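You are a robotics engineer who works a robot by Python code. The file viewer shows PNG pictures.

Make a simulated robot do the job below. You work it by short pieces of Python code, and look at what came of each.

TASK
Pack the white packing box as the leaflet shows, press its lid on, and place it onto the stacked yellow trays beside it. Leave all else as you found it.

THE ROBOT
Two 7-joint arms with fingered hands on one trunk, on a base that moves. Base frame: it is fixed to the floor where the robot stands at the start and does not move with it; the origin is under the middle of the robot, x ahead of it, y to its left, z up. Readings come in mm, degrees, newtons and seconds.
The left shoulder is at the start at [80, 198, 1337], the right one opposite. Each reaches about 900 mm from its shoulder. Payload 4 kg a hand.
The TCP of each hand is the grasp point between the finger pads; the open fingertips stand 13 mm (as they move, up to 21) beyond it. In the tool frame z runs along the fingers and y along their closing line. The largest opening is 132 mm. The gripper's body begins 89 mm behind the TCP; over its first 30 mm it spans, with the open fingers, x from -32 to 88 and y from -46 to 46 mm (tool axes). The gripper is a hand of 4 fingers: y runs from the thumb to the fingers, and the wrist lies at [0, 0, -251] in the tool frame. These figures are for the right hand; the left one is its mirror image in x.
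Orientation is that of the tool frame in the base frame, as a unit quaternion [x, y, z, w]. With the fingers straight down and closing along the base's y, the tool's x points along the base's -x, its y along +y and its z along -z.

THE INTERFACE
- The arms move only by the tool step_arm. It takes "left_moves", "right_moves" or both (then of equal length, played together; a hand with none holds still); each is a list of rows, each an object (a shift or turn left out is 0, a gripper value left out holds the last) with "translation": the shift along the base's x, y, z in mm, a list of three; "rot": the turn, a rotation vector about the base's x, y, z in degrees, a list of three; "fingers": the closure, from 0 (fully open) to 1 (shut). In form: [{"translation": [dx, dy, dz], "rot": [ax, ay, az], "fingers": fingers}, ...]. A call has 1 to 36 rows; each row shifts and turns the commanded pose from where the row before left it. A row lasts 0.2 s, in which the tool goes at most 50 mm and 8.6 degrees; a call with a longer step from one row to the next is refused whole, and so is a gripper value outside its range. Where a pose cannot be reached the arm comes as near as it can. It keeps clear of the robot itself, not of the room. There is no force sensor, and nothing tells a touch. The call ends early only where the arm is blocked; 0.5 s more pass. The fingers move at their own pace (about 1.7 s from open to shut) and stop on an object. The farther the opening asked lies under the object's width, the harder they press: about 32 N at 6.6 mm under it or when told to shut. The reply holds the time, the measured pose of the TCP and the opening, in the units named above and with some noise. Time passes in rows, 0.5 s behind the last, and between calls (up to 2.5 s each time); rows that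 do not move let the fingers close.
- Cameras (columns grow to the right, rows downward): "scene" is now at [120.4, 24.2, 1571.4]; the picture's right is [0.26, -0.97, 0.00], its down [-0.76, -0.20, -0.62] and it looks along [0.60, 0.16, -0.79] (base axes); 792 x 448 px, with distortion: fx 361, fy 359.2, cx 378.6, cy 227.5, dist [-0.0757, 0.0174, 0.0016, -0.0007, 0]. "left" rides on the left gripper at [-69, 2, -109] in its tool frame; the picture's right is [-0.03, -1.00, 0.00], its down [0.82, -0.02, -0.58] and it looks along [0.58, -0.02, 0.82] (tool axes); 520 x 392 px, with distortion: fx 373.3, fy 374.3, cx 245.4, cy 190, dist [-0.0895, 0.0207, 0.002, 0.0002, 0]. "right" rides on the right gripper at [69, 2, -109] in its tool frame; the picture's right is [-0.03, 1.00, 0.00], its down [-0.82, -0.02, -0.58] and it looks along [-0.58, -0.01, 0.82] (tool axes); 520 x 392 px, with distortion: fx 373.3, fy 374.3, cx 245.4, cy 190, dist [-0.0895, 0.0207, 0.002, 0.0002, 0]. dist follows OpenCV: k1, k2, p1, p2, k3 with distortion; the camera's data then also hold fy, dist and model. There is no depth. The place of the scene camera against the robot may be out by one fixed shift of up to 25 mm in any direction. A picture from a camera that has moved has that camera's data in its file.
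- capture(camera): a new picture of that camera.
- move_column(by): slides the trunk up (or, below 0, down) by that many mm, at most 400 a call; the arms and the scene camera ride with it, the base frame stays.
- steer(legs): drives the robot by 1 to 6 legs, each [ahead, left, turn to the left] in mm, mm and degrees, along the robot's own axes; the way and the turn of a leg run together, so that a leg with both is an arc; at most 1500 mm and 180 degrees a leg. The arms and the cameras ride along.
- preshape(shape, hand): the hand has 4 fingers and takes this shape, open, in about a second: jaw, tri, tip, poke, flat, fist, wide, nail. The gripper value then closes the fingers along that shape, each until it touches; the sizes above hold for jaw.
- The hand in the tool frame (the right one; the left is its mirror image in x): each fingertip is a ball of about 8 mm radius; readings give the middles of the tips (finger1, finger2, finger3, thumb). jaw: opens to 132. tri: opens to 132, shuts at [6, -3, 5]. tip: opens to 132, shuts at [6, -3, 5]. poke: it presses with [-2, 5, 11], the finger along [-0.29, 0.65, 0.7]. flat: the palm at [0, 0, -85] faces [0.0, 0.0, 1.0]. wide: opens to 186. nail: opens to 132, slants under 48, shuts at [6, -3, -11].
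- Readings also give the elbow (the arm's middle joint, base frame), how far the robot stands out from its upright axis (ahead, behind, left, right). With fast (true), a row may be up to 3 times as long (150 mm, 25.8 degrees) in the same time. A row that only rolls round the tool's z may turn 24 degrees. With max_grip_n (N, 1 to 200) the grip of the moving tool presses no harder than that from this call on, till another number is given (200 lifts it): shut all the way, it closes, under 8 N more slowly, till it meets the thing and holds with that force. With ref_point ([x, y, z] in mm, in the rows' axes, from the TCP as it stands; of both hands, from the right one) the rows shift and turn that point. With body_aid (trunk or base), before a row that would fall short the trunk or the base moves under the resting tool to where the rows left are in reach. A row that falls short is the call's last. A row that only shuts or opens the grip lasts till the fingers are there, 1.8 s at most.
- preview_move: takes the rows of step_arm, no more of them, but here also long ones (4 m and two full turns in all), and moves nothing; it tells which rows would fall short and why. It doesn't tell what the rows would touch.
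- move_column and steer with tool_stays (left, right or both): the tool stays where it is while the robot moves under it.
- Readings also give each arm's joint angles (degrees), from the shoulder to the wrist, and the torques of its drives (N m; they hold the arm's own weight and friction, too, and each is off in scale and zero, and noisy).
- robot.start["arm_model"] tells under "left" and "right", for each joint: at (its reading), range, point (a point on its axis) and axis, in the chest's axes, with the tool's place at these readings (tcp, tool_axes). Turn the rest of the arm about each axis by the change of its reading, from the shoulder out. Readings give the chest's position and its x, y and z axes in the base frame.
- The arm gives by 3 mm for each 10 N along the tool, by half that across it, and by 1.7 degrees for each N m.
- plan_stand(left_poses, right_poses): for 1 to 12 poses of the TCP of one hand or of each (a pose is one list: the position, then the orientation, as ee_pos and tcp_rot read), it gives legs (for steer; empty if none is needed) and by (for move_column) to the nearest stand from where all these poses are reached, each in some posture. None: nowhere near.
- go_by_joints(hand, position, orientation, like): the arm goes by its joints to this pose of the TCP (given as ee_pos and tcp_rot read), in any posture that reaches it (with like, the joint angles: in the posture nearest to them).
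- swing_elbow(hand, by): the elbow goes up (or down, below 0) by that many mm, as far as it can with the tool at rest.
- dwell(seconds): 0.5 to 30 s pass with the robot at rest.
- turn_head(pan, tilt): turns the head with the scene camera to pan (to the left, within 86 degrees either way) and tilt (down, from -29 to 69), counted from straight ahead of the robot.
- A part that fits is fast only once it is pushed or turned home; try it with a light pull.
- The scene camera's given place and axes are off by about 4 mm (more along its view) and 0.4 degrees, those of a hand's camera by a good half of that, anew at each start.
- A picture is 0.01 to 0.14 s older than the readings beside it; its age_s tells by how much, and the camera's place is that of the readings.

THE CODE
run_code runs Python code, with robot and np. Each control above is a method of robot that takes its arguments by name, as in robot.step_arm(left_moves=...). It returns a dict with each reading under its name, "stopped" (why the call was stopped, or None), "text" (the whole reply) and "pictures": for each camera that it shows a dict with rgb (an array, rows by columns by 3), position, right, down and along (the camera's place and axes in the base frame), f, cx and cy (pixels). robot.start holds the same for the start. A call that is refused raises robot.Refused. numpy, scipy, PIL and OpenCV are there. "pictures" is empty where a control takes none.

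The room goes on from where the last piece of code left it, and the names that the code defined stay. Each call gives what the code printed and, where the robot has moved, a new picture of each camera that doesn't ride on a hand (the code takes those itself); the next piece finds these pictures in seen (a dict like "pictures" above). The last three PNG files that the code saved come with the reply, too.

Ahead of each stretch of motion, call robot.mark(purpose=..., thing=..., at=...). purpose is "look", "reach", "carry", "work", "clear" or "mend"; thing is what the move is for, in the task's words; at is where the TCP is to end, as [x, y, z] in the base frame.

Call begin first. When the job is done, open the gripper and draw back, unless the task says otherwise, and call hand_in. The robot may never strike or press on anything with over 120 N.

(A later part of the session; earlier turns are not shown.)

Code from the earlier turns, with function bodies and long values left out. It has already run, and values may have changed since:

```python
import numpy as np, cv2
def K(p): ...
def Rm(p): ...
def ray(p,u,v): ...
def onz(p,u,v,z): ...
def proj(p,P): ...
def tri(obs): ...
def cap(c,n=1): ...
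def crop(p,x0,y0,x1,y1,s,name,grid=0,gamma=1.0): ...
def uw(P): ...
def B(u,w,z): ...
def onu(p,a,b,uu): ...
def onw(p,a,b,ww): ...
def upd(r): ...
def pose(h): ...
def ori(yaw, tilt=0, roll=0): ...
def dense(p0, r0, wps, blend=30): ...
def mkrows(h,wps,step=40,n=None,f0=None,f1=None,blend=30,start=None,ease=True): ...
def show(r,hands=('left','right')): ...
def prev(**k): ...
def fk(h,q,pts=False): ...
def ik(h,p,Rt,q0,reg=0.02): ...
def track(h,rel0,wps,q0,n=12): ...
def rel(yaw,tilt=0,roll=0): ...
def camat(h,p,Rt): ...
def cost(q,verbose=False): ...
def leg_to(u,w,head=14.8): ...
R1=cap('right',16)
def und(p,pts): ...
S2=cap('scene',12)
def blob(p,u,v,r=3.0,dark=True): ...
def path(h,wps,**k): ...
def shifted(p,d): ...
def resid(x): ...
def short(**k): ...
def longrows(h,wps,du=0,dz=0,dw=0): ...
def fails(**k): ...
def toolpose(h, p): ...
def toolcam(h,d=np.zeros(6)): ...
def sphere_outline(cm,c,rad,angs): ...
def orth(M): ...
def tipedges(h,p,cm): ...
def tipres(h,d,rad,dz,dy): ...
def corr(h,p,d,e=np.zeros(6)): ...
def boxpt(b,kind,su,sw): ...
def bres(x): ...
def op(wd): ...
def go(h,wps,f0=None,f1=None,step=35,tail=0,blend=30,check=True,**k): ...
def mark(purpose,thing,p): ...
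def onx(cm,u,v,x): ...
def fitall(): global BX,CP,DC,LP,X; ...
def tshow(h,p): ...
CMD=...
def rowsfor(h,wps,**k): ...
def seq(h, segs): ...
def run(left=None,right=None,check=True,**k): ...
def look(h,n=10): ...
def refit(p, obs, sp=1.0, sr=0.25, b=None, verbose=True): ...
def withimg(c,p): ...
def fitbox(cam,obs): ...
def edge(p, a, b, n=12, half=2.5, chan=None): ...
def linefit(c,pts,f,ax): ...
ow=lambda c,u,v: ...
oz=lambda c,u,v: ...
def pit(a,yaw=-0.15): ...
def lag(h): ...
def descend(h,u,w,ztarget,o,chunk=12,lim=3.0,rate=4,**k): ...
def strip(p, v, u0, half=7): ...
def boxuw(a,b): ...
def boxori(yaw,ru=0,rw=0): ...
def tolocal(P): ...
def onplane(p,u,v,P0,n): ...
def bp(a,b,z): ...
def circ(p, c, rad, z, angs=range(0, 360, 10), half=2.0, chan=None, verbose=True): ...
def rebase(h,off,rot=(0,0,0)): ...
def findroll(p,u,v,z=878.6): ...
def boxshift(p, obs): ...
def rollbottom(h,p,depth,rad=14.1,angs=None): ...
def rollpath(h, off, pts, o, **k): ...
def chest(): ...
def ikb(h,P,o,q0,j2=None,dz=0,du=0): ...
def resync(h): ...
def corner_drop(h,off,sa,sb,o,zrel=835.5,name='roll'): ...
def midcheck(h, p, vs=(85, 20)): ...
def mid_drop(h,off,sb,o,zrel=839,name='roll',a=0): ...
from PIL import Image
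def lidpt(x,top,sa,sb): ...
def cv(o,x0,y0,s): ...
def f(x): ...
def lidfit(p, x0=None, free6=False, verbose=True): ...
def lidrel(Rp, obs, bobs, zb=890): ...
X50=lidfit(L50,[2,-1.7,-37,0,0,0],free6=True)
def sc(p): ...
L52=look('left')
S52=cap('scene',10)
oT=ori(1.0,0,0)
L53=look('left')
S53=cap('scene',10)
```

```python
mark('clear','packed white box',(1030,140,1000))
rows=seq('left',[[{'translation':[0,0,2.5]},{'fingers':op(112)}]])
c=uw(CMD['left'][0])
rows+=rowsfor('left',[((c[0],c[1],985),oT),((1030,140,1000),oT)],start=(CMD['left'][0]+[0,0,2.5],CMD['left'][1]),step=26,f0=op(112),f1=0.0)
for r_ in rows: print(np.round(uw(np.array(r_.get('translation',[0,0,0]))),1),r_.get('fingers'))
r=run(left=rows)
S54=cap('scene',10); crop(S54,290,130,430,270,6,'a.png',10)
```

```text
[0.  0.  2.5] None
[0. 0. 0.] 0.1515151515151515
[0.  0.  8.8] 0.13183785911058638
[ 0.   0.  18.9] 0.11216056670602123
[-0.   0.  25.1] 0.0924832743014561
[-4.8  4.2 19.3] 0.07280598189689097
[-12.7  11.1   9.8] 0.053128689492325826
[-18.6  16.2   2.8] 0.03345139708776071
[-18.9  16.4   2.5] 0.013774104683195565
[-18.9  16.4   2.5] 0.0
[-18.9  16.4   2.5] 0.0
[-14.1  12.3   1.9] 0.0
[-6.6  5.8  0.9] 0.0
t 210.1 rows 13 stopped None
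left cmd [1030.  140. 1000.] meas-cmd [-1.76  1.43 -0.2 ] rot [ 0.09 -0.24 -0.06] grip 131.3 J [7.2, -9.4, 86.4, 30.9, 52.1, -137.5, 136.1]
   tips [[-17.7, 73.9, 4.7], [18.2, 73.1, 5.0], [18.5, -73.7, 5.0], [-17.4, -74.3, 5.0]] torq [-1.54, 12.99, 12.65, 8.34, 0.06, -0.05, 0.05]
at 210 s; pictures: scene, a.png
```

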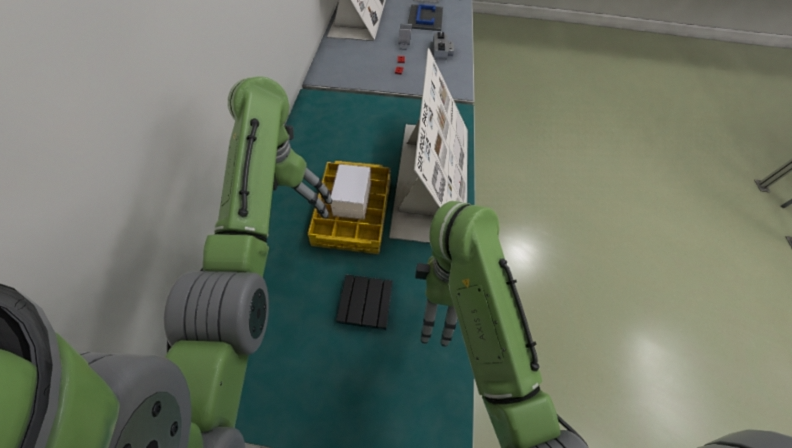

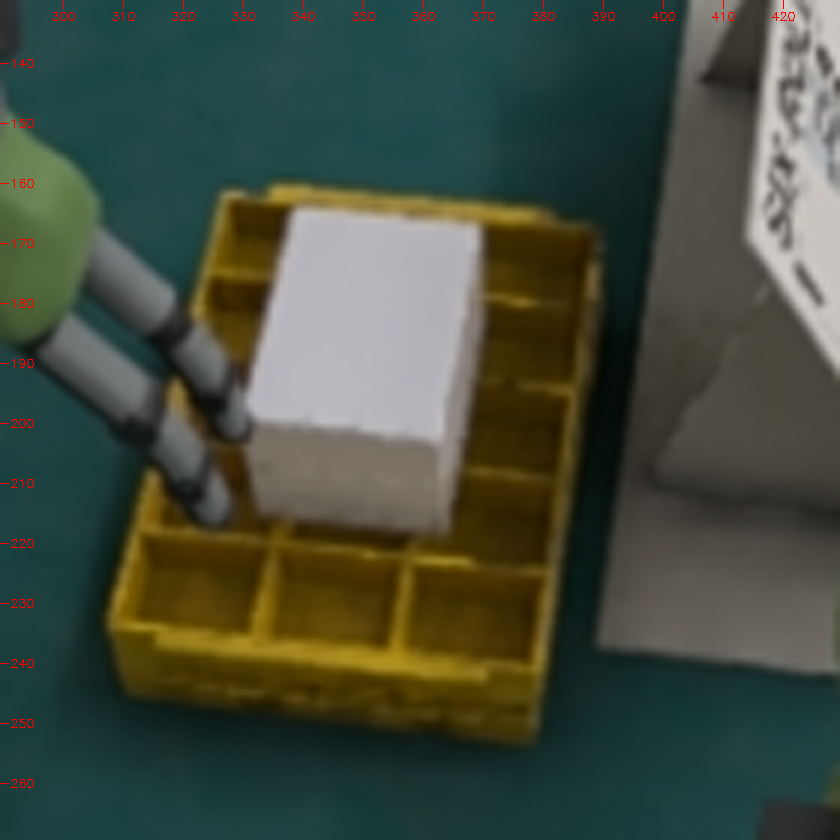

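```python
Image.fromarray(cv2.resize(R1['rgb'][::-1,::-1],None,fx=2.5,fy=2.5,interpolation=cv2.INTER_CUBIC)).save('a.png')
Image.fromarray(np.vstack([S2['rgb'],S54['rgb']])).save('b.png')
print([uw(onz(sc(S54),x/6+289.5,y/6+129.5,943.5)) for x,y in ((244,415),(443,438),(291,207),(483,224))])
```

```text
[array([1088.1 ,   72.79,  943.5 ]), array([1087.92,   -3.15,  943.5 ]), array([1193.21,   76.27,  943.5 ]), array([1194.88,   -1.7 ,  943.5 ])]
at 210 s; pictures: a.png, b.png
```

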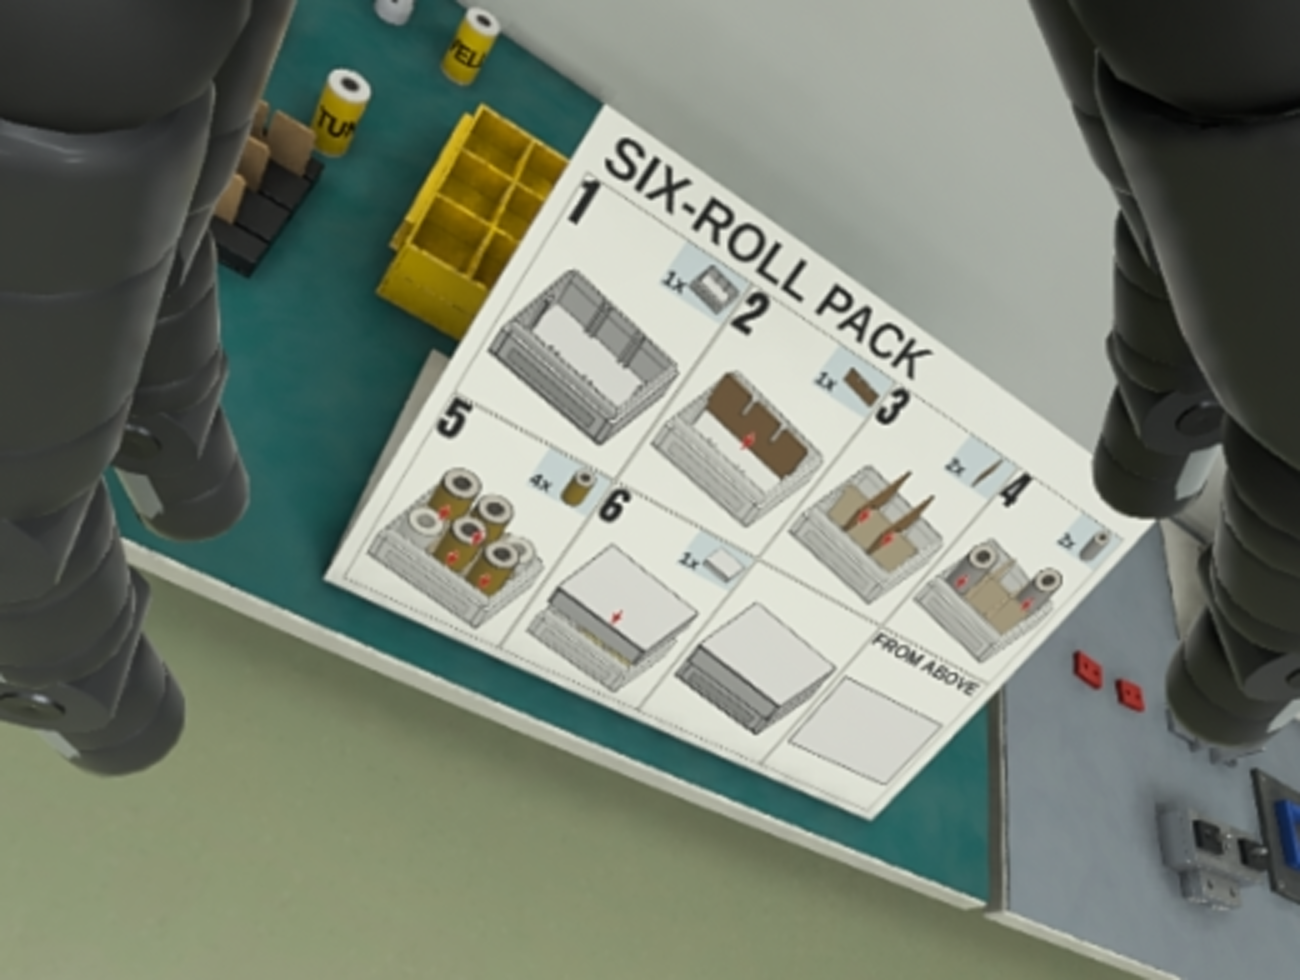

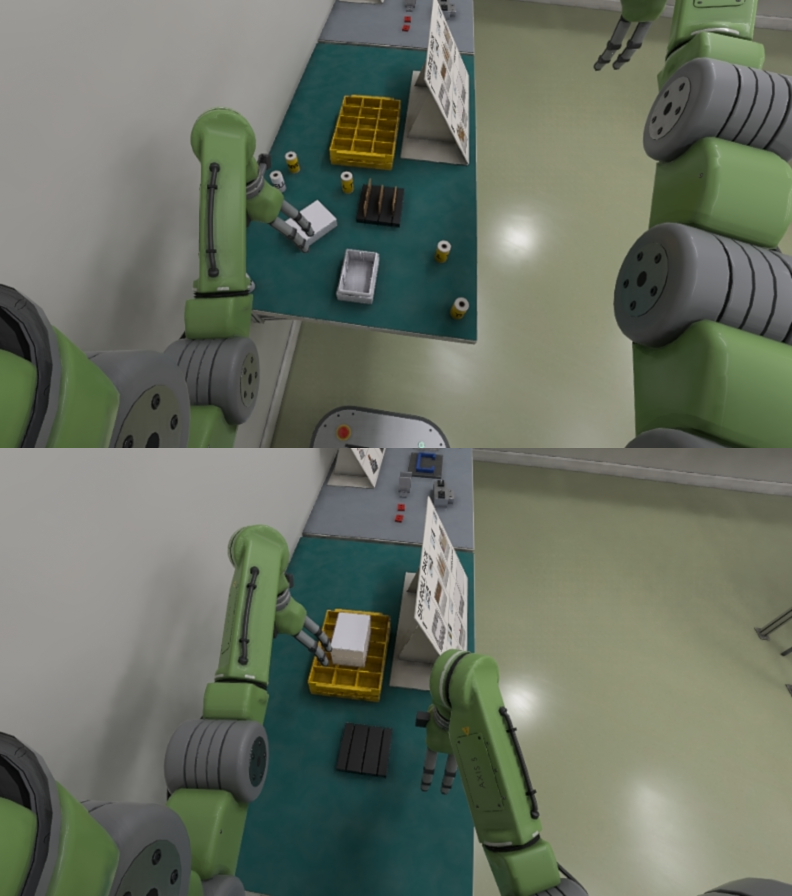

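Request:
hand_in()

```text
Handed in.
```

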